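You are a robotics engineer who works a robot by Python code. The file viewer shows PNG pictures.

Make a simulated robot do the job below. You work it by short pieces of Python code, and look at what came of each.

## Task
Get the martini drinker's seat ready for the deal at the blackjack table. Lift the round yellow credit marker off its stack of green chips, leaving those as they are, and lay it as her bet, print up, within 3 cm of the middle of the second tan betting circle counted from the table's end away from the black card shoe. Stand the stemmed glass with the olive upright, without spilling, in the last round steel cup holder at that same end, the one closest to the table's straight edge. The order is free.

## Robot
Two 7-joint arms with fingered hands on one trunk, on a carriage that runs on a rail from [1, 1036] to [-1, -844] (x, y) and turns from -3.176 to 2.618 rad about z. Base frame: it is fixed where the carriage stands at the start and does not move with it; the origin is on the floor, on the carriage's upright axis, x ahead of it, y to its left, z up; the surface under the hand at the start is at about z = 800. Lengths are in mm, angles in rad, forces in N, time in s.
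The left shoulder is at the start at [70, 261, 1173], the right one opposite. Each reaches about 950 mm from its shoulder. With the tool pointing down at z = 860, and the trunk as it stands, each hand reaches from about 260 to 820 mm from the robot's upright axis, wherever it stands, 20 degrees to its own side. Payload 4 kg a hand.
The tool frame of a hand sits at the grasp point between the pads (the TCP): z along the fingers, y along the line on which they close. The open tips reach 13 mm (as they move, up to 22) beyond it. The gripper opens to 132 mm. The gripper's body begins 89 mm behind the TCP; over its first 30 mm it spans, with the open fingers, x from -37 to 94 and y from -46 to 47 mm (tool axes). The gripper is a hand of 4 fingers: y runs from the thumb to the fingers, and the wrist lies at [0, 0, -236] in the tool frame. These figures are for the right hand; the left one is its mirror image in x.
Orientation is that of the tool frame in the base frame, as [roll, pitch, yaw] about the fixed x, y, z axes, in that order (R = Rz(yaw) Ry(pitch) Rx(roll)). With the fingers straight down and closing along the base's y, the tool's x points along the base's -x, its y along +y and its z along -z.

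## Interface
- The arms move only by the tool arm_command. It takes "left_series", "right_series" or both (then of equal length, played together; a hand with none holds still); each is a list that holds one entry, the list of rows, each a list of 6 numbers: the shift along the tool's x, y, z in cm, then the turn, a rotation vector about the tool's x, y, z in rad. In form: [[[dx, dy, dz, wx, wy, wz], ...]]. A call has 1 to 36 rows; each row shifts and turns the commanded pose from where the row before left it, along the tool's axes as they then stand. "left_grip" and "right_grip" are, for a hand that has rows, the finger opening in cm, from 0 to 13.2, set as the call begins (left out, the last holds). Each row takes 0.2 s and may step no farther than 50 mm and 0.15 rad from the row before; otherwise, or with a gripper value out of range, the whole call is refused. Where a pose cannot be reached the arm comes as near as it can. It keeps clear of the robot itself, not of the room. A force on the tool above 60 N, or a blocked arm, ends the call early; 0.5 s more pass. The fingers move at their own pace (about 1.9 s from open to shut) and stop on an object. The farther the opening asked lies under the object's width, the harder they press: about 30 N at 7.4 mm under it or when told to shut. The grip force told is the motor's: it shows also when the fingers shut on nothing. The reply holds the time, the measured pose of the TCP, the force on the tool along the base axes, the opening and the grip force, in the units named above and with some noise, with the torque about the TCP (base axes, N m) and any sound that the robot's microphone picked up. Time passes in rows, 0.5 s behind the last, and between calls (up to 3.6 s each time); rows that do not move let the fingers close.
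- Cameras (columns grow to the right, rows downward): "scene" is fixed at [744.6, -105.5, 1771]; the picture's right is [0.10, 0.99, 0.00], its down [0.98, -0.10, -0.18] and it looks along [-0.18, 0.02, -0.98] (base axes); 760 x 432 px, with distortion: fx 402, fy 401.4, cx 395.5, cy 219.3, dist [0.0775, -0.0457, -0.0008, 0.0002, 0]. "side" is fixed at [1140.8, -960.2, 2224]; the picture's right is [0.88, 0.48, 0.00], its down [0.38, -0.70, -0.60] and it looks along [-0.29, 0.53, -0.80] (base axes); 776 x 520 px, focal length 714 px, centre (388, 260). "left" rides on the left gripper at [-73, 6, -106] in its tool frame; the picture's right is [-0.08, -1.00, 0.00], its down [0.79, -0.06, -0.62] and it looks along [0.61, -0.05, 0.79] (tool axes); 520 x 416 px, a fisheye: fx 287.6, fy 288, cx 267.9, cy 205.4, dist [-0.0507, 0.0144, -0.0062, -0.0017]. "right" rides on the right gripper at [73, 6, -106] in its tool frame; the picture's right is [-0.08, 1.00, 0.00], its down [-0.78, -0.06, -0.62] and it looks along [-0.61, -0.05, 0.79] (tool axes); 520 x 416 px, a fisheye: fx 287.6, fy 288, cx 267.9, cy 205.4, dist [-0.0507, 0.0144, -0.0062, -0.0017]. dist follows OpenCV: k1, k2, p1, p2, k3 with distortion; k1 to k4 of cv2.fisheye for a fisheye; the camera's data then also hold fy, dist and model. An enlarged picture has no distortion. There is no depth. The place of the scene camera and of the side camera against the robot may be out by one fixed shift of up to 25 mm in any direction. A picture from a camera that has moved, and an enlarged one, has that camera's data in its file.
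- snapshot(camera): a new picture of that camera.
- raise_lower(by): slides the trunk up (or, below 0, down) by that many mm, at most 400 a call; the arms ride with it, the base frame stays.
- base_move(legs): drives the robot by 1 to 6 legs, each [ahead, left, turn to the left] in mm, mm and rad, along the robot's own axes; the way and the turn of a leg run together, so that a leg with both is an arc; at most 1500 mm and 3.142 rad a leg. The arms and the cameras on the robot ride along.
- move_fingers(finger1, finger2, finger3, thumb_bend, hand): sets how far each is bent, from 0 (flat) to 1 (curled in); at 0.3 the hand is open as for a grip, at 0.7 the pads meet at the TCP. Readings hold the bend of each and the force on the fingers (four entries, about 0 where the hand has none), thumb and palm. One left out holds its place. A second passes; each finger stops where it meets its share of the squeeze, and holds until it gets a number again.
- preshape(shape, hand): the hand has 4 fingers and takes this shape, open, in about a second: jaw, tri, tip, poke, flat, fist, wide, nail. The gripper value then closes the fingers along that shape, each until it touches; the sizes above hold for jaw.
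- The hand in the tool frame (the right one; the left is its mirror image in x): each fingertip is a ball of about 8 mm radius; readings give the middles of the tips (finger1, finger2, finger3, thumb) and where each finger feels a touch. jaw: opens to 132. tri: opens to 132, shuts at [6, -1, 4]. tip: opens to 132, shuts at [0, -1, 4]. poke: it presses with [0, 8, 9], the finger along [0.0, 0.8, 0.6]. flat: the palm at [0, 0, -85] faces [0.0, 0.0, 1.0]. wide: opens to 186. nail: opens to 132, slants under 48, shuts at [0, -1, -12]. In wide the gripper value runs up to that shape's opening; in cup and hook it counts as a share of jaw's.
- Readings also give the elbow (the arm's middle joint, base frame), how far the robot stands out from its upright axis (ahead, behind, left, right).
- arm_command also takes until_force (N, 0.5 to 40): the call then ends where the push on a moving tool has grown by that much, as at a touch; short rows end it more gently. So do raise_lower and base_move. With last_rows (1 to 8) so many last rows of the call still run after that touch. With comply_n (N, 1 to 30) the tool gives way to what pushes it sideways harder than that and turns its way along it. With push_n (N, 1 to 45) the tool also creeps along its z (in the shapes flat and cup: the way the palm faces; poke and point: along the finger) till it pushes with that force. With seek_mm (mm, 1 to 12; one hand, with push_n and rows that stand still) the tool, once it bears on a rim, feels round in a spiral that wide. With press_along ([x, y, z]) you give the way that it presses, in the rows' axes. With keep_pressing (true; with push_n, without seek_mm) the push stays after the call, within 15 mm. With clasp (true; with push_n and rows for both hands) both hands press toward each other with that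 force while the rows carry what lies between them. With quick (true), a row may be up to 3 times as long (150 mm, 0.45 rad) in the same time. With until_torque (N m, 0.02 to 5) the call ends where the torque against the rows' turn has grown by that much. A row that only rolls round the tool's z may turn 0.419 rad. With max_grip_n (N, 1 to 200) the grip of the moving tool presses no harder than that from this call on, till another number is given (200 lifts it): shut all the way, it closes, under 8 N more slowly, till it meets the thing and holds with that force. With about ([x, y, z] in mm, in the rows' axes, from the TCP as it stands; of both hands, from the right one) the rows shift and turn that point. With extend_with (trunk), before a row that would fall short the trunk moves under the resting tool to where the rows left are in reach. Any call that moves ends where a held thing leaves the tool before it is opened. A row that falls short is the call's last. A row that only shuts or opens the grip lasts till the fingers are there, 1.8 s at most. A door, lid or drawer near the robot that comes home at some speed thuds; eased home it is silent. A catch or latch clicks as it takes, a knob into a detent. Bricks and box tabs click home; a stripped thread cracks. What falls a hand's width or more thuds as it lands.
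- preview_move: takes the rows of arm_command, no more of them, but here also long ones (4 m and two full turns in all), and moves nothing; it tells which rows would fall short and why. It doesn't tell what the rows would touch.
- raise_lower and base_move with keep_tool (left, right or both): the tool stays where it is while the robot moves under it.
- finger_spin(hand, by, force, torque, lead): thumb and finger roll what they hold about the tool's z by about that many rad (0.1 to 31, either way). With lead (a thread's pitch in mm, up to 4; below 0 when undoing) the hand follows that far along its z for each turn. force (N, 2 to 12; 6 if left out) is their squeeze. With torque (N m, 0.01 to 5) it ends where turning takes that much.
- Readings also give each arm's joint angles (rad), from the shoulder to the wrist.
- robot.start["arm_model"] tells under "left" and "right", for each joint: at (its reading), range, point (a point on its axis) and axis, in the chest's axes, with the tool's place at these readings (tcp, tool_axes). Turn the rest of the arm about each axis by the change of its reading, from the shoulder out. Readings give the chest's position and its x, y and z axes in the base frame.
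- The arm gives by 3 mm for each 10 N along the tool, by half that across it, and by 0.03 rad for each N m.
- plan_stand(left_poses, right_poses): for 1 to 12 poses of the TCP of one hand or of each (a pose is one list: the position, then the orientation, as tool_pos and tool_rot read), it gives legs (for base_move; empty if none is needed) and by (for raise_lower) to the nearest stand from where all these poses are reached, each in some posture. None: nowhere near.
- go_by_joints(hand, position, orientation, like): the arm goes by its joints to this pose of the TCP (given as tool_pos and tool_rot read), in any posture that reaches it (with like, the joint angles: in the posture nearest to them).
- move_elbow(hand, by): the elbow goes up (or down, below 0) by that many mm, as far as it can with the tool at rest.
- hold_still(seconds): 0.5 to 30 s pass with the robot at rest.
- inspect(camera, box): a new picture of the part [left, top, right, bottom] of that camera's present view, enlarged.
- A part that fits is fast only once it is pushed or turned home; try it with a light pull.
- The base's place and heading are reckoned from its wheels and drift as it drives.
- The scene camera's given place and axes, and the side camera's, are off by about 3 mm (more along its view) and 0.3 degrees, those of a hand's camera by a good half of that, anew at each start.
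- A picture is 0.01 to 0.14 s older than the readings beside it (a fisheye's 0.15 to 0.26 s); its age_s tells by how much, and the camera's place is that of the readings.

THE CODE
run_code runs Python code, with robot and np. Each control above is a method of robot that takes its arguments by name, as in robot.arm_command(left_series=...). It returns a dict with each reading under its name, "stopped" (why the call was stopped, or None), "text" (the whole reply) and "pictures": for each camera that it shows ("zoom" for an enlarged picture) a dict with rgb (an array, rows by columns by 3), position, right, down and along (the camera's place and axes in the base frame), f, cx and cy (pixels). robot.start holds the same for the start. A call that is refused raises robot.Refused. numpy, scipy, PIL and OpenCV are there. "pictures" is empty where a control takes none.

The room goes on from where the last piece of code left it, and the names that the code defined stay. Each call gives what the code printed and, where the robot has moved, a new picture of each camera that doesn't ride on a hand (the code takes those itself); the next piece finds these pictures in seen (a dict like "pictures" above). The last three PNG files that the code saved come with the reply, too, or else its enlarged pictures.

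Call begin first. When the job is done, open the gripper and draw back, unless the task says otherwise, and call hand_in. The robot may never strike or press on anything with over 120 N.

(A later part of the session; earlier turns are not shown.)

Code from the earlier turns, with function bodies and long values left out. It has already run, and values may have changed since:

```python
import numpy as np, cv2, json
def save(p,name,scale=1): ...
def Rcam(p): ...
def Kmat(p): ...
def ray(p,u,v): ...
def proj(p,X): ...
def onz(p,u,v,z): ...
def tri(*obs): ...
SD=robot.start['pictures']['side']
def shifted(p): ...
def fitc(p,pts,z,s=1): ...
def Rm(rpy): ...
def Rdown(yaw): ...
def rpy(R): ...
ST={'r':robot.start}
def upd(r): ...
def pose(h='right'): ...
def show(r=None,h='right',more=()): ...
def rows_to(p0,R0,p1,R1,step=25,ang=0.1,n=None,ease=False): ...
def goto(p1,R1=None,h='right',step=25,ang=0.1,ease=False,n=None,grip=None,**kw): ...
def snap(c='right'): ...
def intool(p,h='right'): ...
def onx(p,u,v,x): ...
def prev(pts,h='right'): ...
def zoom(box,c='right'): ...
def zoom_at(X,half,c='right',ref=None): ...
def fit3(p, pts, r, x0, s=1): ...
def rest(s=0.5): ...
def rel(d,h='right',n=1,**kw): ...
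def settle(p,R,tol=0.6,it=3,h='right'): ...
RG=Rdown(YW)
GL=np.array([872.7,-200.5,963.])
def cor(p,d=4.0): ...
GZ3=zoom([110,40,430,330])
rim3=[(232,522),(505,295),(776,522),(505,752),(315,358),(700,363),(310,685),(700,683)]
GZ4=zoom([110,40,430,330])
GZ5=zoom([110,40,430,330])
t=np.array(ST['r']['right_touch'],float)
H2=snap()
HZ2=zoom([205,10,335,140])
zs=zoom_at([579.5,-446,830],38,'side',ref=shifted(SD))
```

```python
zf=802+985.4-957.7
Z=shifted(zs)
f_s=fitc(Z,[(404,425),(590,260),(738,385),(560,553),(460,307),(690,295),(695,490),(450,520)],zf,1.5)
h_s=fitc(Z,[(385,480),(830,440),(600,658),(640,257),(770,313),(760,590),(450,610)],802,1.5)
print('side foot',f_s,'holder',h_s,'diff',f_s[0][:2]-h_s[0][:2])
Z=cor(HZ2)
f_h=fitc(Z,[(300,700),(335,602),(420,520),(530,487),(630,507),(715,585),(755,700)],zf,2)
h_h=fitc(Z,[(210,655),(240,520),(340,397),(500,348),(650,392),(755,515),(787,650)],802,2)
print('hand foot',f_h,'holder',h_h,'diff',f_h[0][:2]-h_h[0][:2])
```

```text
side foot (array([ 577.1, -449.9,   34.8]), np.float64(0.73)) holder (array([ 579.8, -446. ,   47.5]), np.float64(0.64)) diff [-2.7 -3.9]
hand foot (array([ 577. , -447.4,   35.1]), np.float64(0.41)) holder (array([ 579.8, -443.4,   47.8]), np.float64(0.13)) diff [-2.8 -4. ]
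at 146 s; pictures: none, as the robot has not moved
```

```python
goto([580.1,-440.8,964],RG,n=8,ease=True,until_force=3); rest(1.0); show(more=['finger forces','touch','mean force','elbow'])
HZ3=zoom([205,10,335,140]); save(HZ3,'z2.png',2)
zs=zoom_at([579.5,-446,830],38,'side',ref=shifted(SD)); save(zs,'z3.png',1.5)
```

```text
t 148.9 stopped None pos [580.4, -439.6, 964.5] rot [-3.14, -0.002, -0.244] F [-1.2, -0.4, -2.2] M [0.0, 0.0, -0.02] w 79.6 g 8.0
   finger forces [3.4, 2.6, 3.7, 0.0, 9.9, 0.0]
   touch [[20.7, 43.7, -3.5], [0.1, 49.5, -7.3], [-21.7, 42.8, -3.9], [-0.4, -47.9, -4.9]]
   mean force [0.0, 0.11, -2.48]
   elbow [300.6, -607.0, 1263.4]
at 149 s; pictures: scene, side, z2.png, z3.png
```

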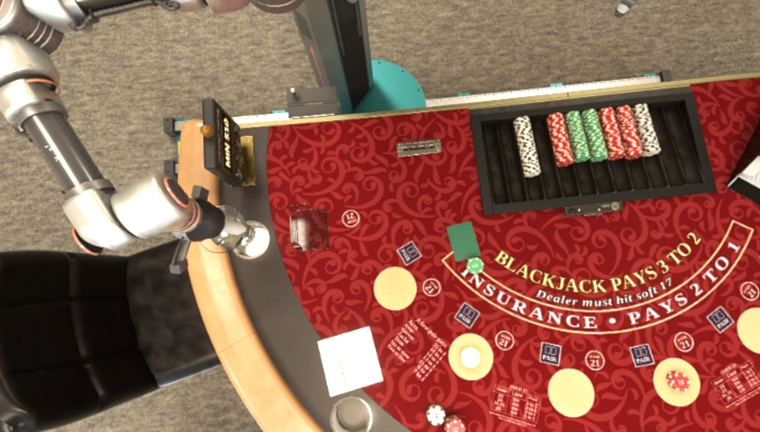

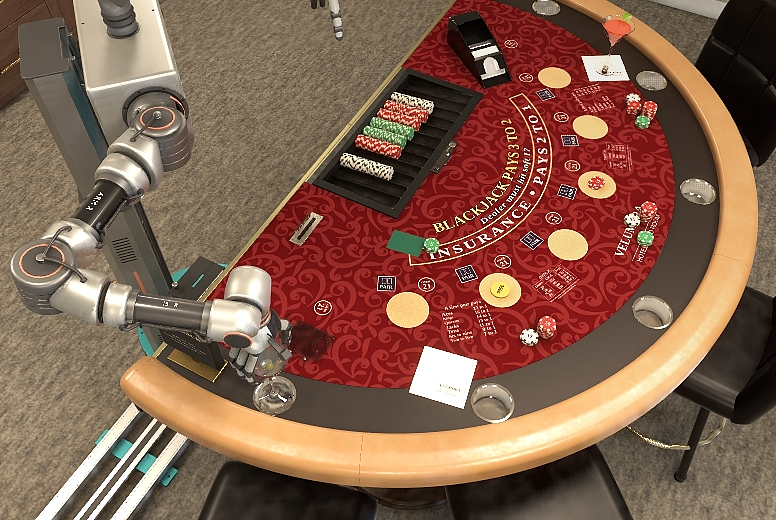

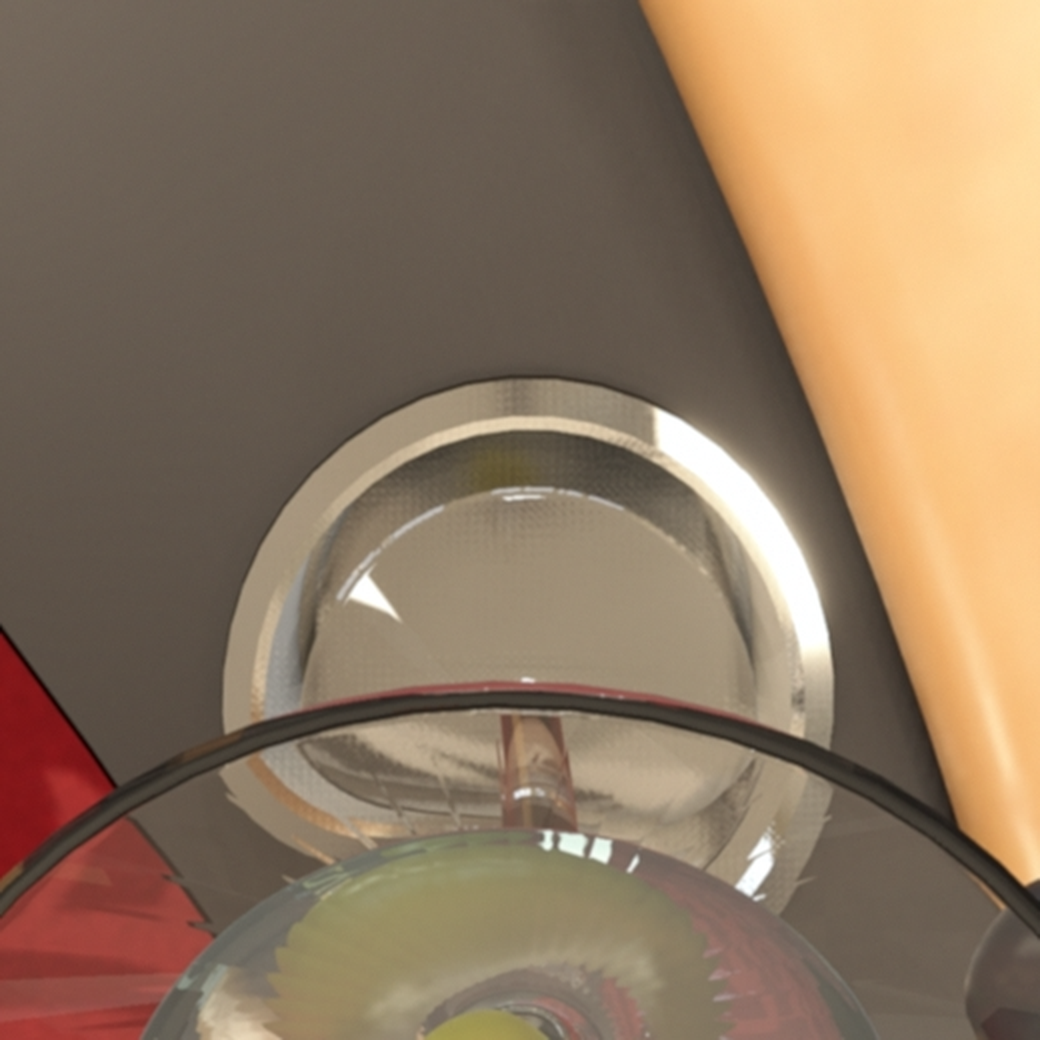

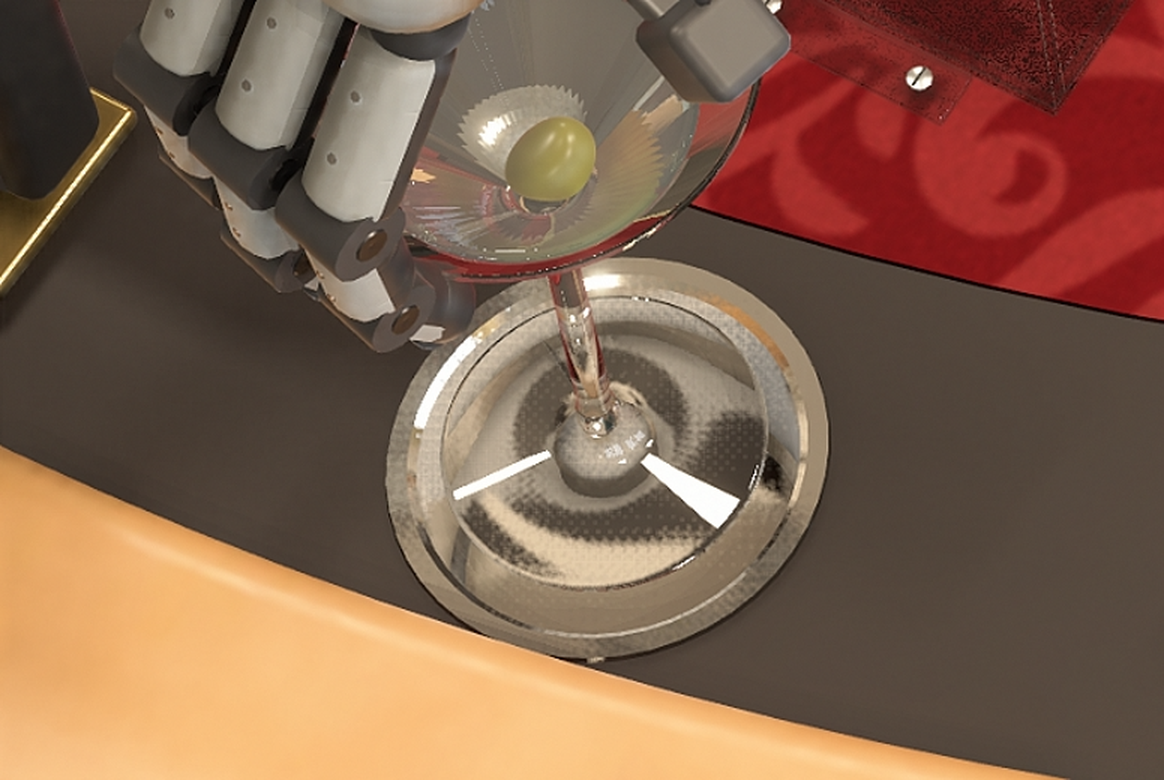

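```python
r=goto([580.2,-440.2,915],RG,n=17,until_force=2.5); rest(1.0); show(r); show(more=['finger forces','touch','mean force','elbow'])
if not r['stopped']:
    p,_=pose()
    r=goto([580.2,-440.4,898],RG,n=24,until_force=2.5); show(r); rest(1.0); show(more=['finger forces','touch','mean force','elbow'])
HZ4=zoom([150,20,390,280]); save(HZ4,'z2.png',2)
zs=zoom_at([579.5,-446,830],45,'side',ref=shifted(SD)); save(zs,'z3.png',1.5)
```

```text
t 152.8 stopped None pos [582.2, -440.7, 915.4] rot [-3.14, -0.002, -0.244] F [0.9, -0.3, -1.6] M [-0.02, -0.01, 0.0] w 79.6 g 7.7
t 153.8 stopped None pos [581.8, -440.6, 915.0] rot [-3.14, -0.002, -0.244] F [0.2, 0.5, -2.7] M [-0.04, 0.01, 0.02] w 79.6 g 8.0
   finger forces [3.3, 2.4, 3.7, 0.1, 9.8, 0.0]
   touch [[20.3, 42.7, -4.5], [-0.7, 49.1, -7.1], [-20.8, 42.9, -4.1], [0.5, -47.8, -4.7]]
   mean force [-0.11, 0.0, -2.6]
   elbow [310.3, -606.6, 1252.2]
t 157.0 stopped stopped in row 13 (right hand): the force on the tool changed by as much as was asked; the commanded pose now lies on the row's line, as far along as the tool got pos [579.5, -440.8, 907.2] rot [3.139, 0.003, -0.238] F [-0.4, 0.2, -1.3] M [0.03, -0.02, 0.02] w 79.4 g 8.3
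t 158.0 stopped None pos [579.6, -440.8, 907.2] rot [3.137, 0.003, -0.238] F [-0.4, -0.1, -1.7] M [0.03, 0.01, 0.02] w 79.4 g 8.0
   finger forces [3.3, 2.5, 3.5, 0.0, 9.7, 0.0]
   touch [[20.9, 42.7, -4.2], [-0.4, 48.7, -6.7], [-21.8, 42.4, -4.1], [-0.2, -47.9, -5.6]]
   mean force [0.01, -0.02, -1.37]
   elbow [314.9, -604.1, 1248.6]
at 158 s; pictures: scene, side, z2.png, z3.png
```

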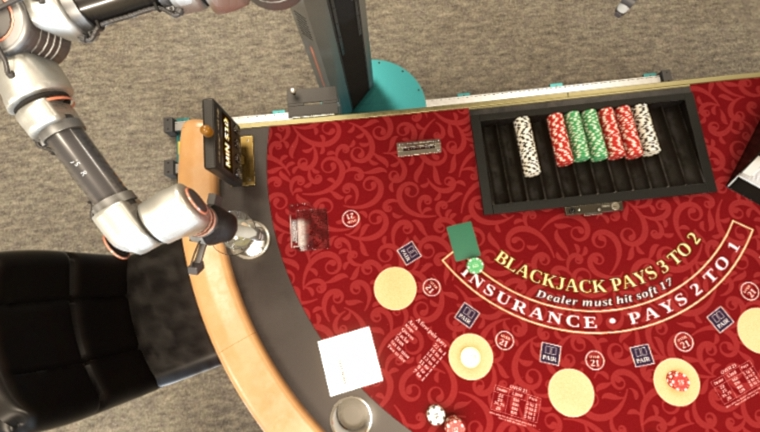

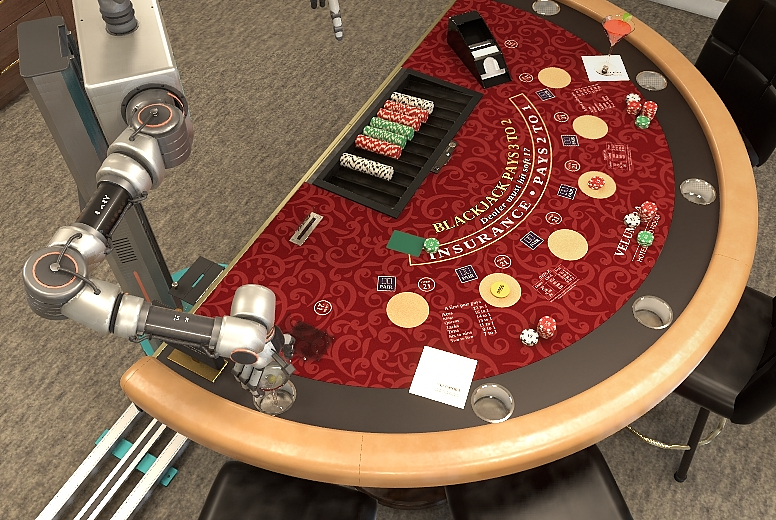

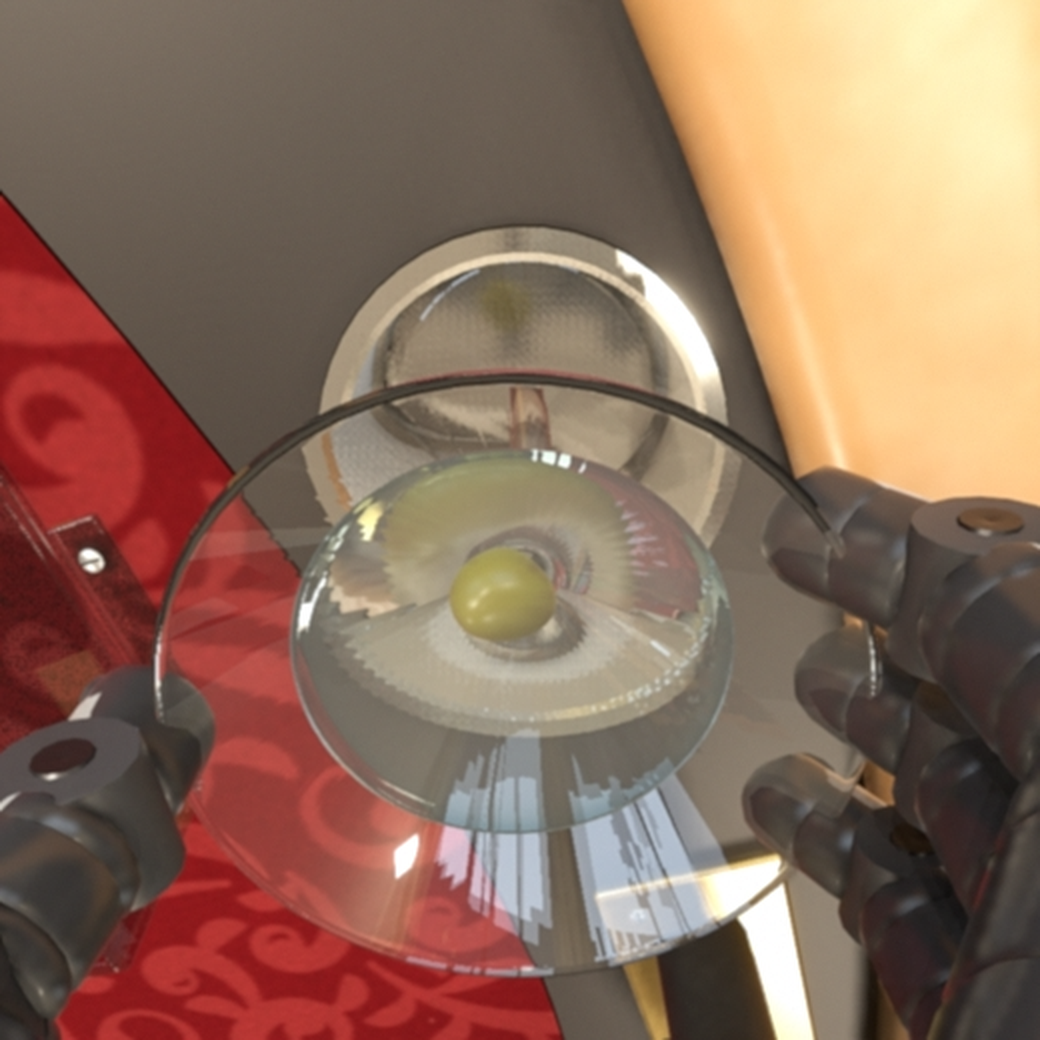

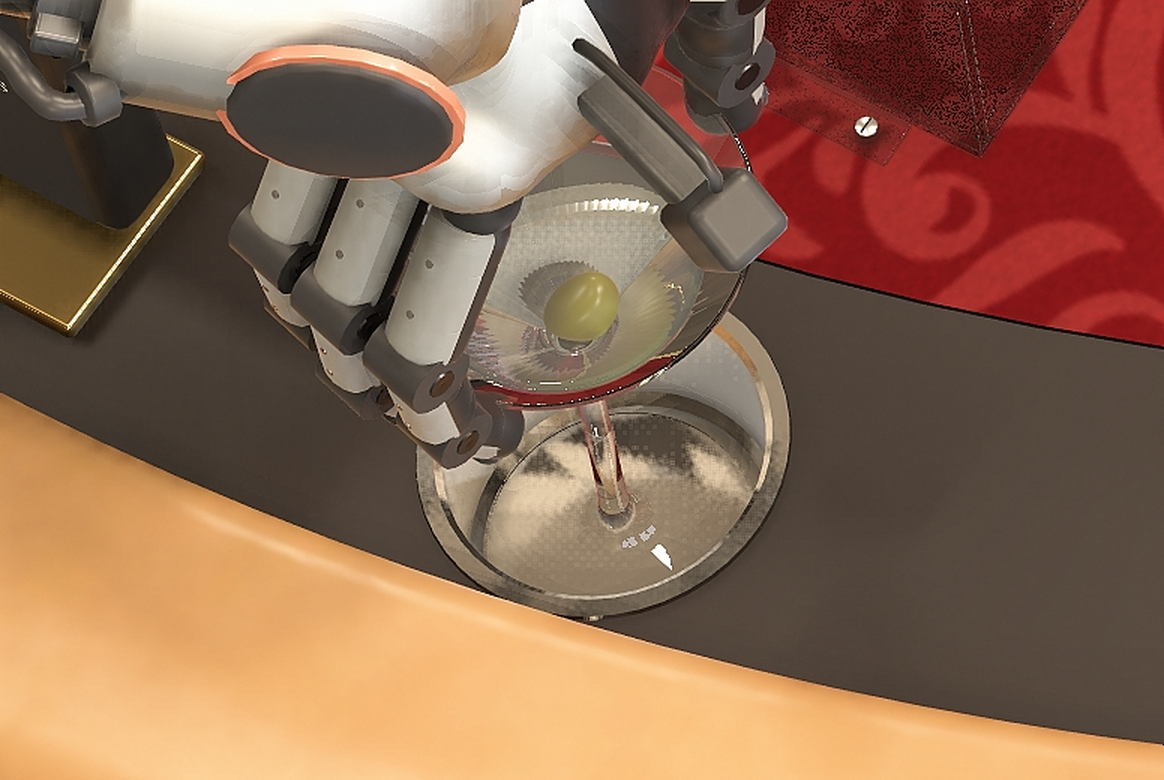

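```python
for i in range(5):
    rel([0,0,-0.5],n=2); r=rest(1.0); print(r['right_tool_pos'],r['right_mean force'],r['right_moment'])
    if r['right_mean force'][2]>-0.3: break
if r['right_mean force'][2]>-0.3:
    r=upd(robot.arm_command(right_series=[[[0]*6]*4],right_grip=0,max_grip_n=3)); show(more=['finger forces','mean force'])
    r=upd(robot.arm_command(right_series=[[[0]*6]*5],right_grip=10.5)); show(more=['finger forces','fingertips','touch','mean force'])
    r=upd(robot.arm_command(right_series=[[[0]*6]*4],right_grip=12.2)); rest(1.0); show(more=['finger forces','fingertips','touch','mean force'])
H5=snap(); save(H5,'z1.png',2)
zs=zoom_at([579.5,-446,830],45,'side',ref=shifted(SD)); save(zs,'z3.png',1.5)
```

```text
[579.6, -440.8, 907.0] [0.17, -0.07, -0.5] [0.07, -0.02, -0.01]
[579.6, -440.8, 907.0] [-0.03, 0.21, -0.12] [0.04, -0.02, 0.02]
t 161.9 stopped None pos [579.6, -440.9, 906.9] rot [3.139, 0.002, -0.238] F [-0.7, 0.0, -1.0] M [0.01, -0.06, -0.05] w 80.1 g 3.0
   finger forces [2.0, 1.4, 2.2, 0.0, 5.6, 0.1]
   mean force [0.02, 0.15, -0.4]
t 164.1 stopped None pos [580.2, -440.7, 905.2] rot [3.137, 0.002, -0.238] F [0.3, -1.3, 0.3] M [0.0, 0.01, -0.01] w 105.9 g 0.0
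   finger forces [0.0, 0.0, 0.0, 0.0, 0.0, 0.0]
   fingertips [[22.8, 59.9, 6.5], [0.1, 61.1, 4.9], [-22.8, 60.5, 6.5], [-0.2, -63.0, 3.9]]
   touch None
   mean force [-0.1, -0.22, 0.06]
t 166.5 stopped None pos [580.1, -440.7, 905.2] rot [3.137, 0.002, -0.238] F [0.2, -0.7, 0.4] M [-0.01, 0.03, 0.01] w 122.1 g 0.1
   finger forces [0.0, 0.0, 0.1, 0.0, 0.0, 0.1]
   fingertips [[23.0, 68.9, 5.3], [0.1, 68.6, 4.7], [-22.1, 69.3, 5.0], [0.4, -71.1, 3.3]]
   touch None
   mean force [-0.02, 0.15, 0.32]
at 167 s; pictures: scene, side, z1.png, z3.png
```

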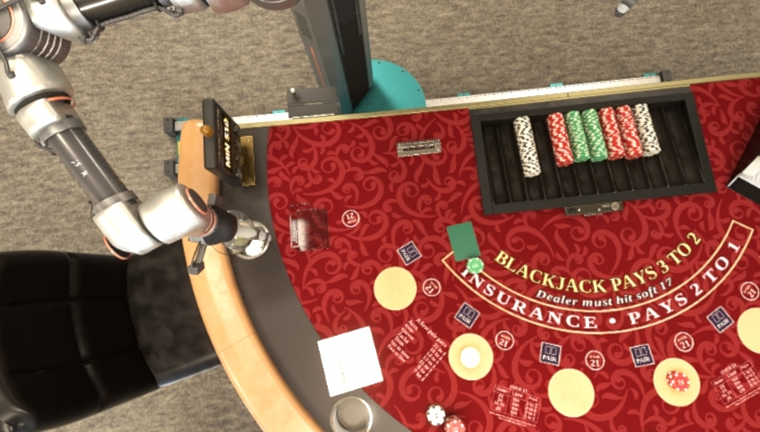

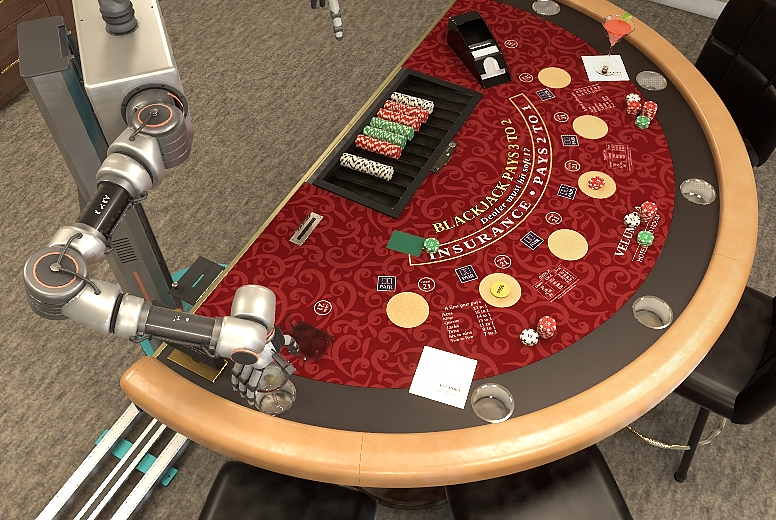

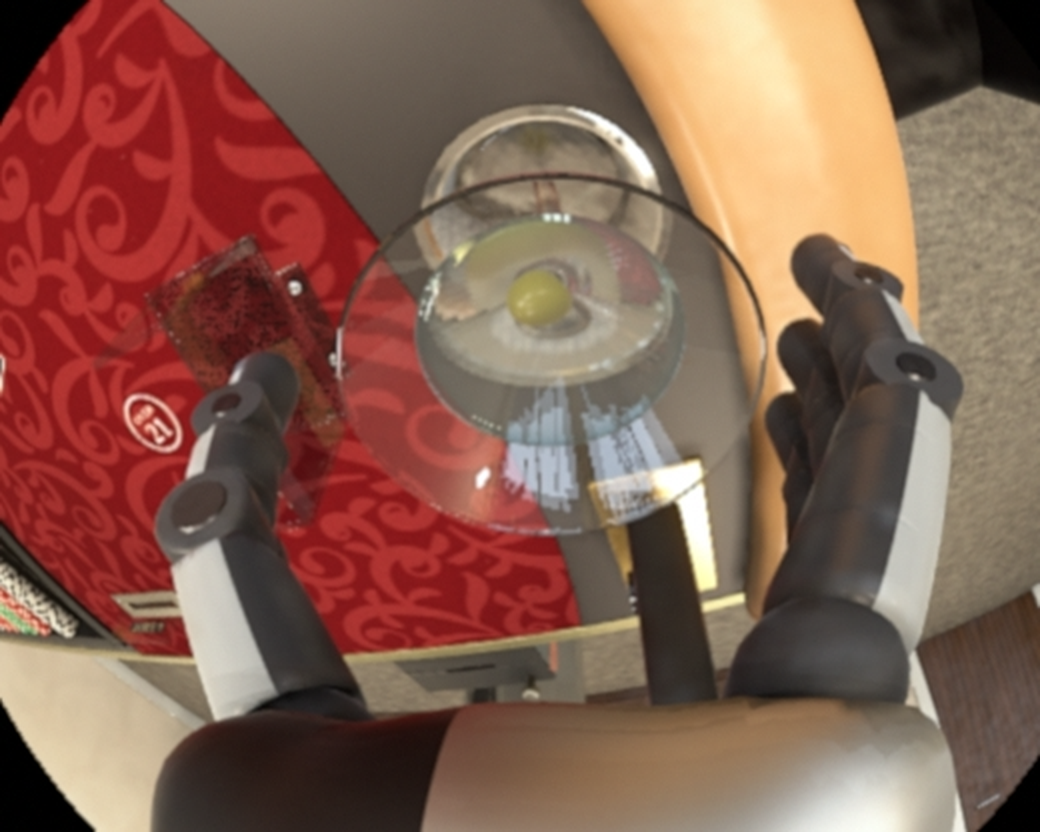

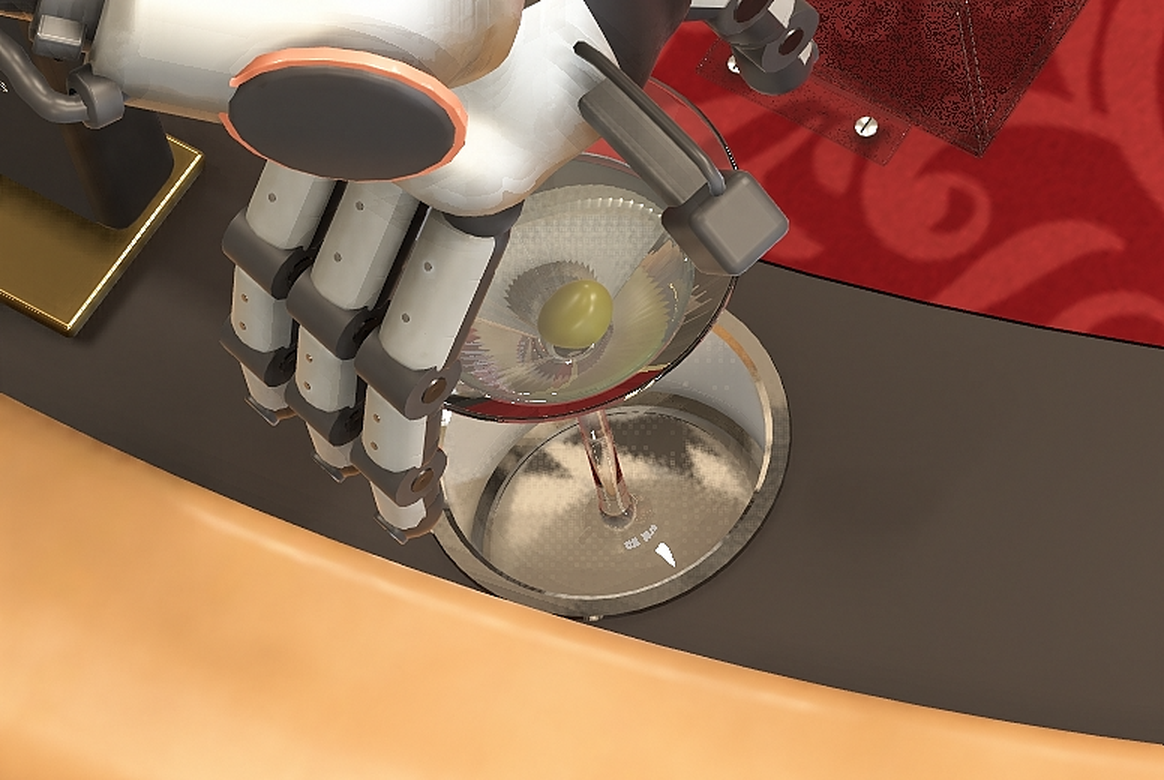

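```python
r=upd(robot.arm_command(right_series=[[[0]*6]*2],right_grip=13.2,max_grip_n=200))
r=goto([580,-442,945],RG,n=10,until_force=3); show()
if not r['stopped']:
    goto([580,-442,1090],RG,step=30,ease=True)
    goto([560,-100,1130],Rdown(2.0),step=35,ease=True); rest(2.0); show(more=['elbow'])
    upd(robot.base_move(legs=[[0,0,0.45]])); rest(1.0); show(more=['elbow'])
F1=zoom_at([579.5,-446,840],45,'side',ref=shifted(SD)); save(F1,'z1.png',1.5)
F2=robot.inspect(camera='scene',box=[200,195,300,275])['pictures']['zoom']; save(F2,'z2.png',1.5)
F3=robot.inspect(camera='side',box=[370,220,570,420])['pictures']['zoom']; save(F3,'z3.png',1.8)
```

```text
t 169.8 stopped None pos [580.6, -440.9, 945.7] rot [3.137, 0.002, -0.238] F [-0.7, -1.2, 0.2] M [0.04, -0.03, 0.03] w 131.7 g 0.0
t 177.2 stopped None pos [560.9, -99.9, 1126.9] rot [3.14, -0.002, -1.139] F [0.4, 1.1, 0.7] M [0.01, -0.01, -0.02] w 131.7 g 0.0
   elbow [573.2, -409.2, 1251.4]
t 179.8 stopped None pos [495.0, 147.1, 1127.9] rot [3.14, -0.001, -0.683] F [0.0, -0.6, 0.1] M [0.03, 0.01, -0.03] w 131.7 g 0.1
   elbow [641.2, -127.9, 1248.5]
at 180 s; pictures: scene, side, z1.png, z2.png, z3.png
```

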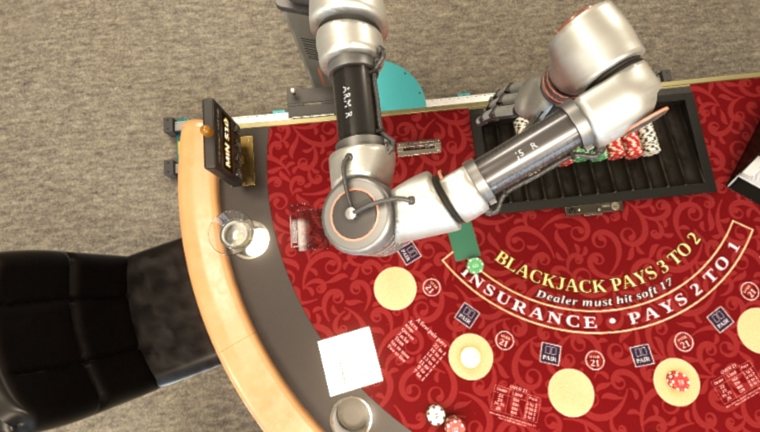

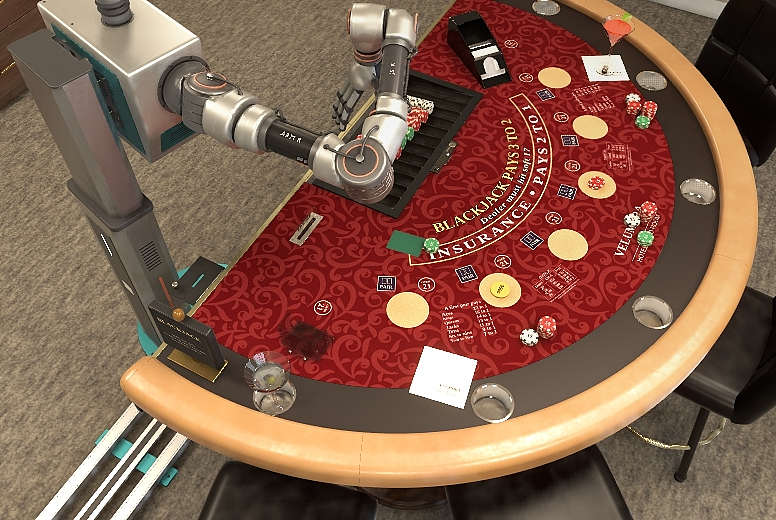

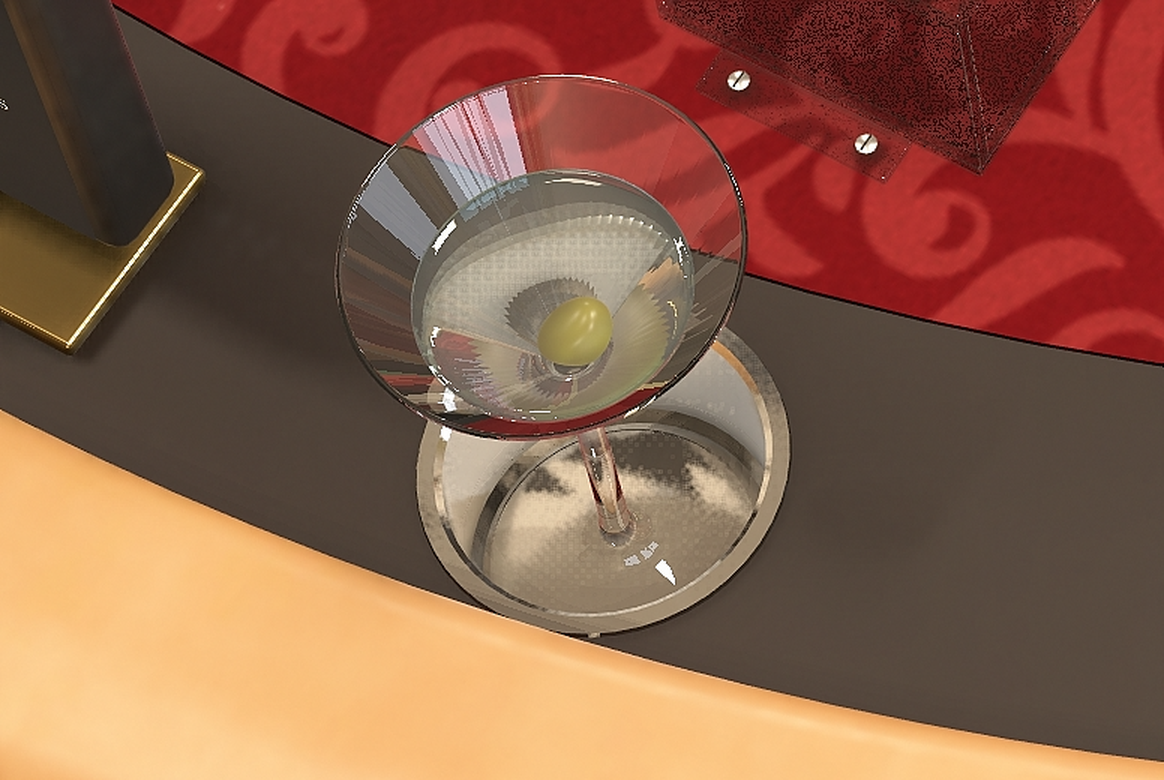

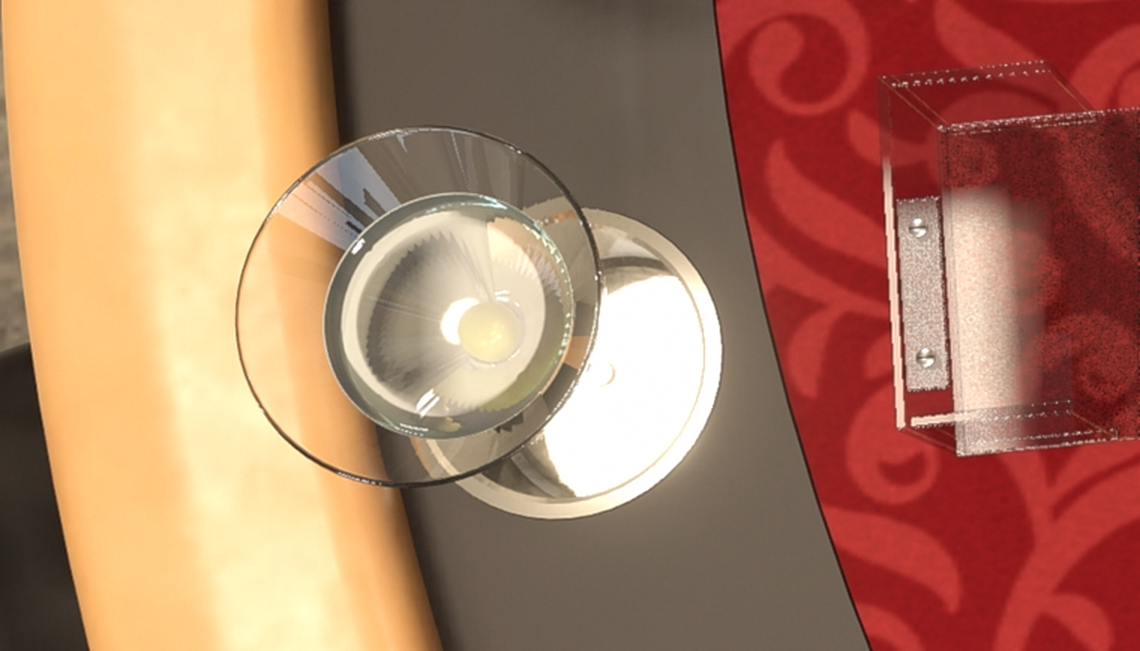

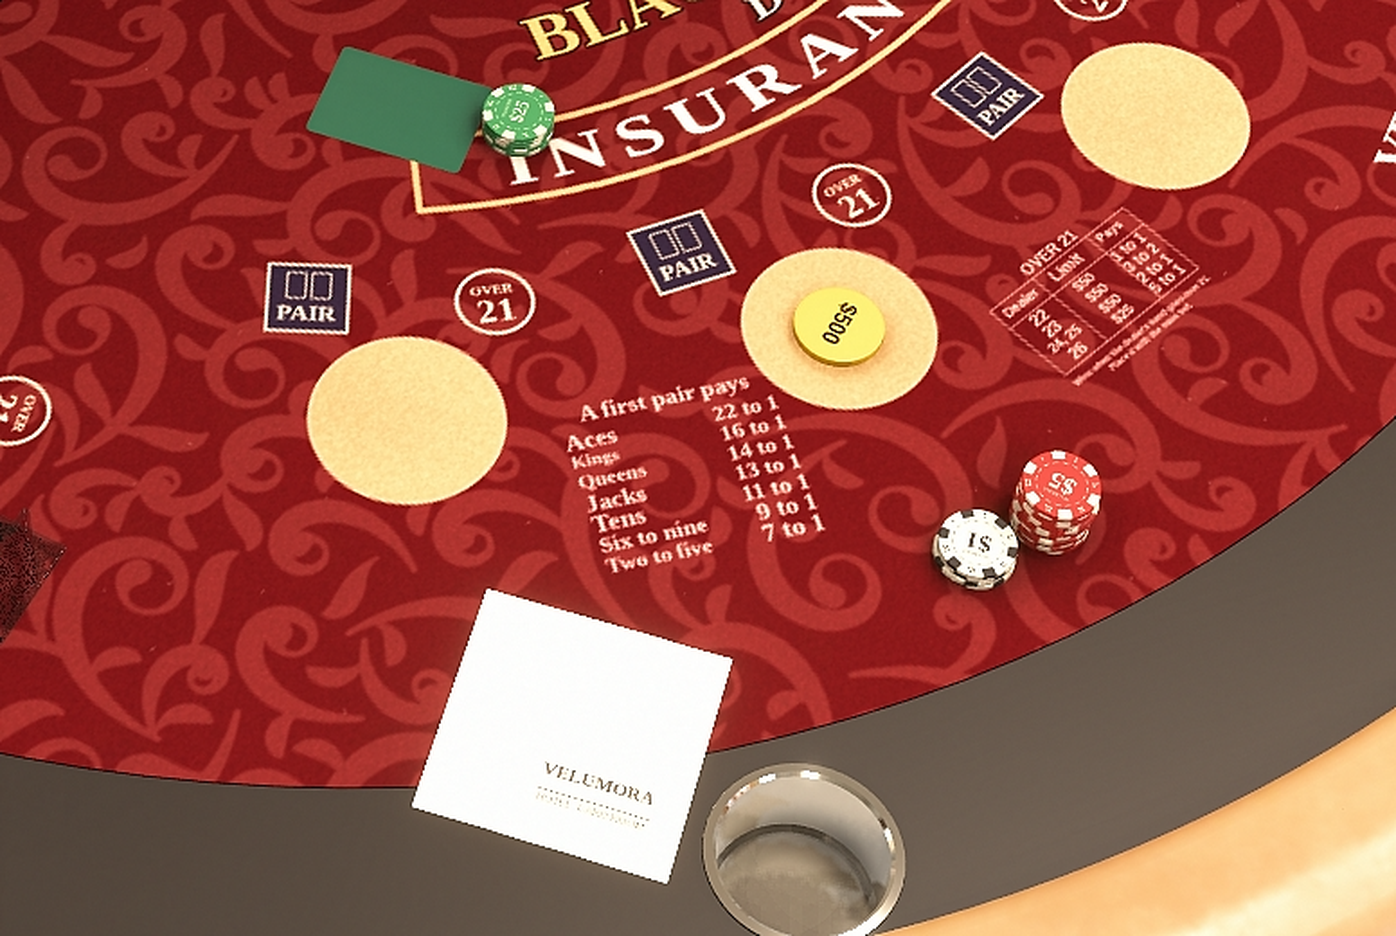

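```python
Z=shifted(F3)
print('circle',fitc(Z,[(741,325),(938,332),(835,247),(845,409)],800.4,1.8),'marker',fitc(Z,[(793,323),(885,327),(838,287),(840,362)],807,1.8))
print('rim',tri((shifted(F1),542/1.5,257/1.5),(shifted(F2),418/1.5,307/1.5)))
print('liquid',fitc(shifted(F1),[(412,305),(565,168),(695,280),(545,420)],892.5,1.5))
print('green stack',onz(Z,518/1.8,114/1.8,813.7))
```

```text
circle (array([907.8,  56.1,  51.7]), np.float64(0.13)) marker (array([908.2,  52.7,  24. ]), np.float64(0.01))
rim (array([ 579.2, -447.2,  912.8]), [0.4, 0.4])
liquid (array([ 579. , -446.1,   34.4]), np.float64(0.02))
green stack [700.181  94.005 813.7  ]
at 180 s; pictures: none, as the robot has not moved
```

Request:
hand_in()

```text
Handed in.
```

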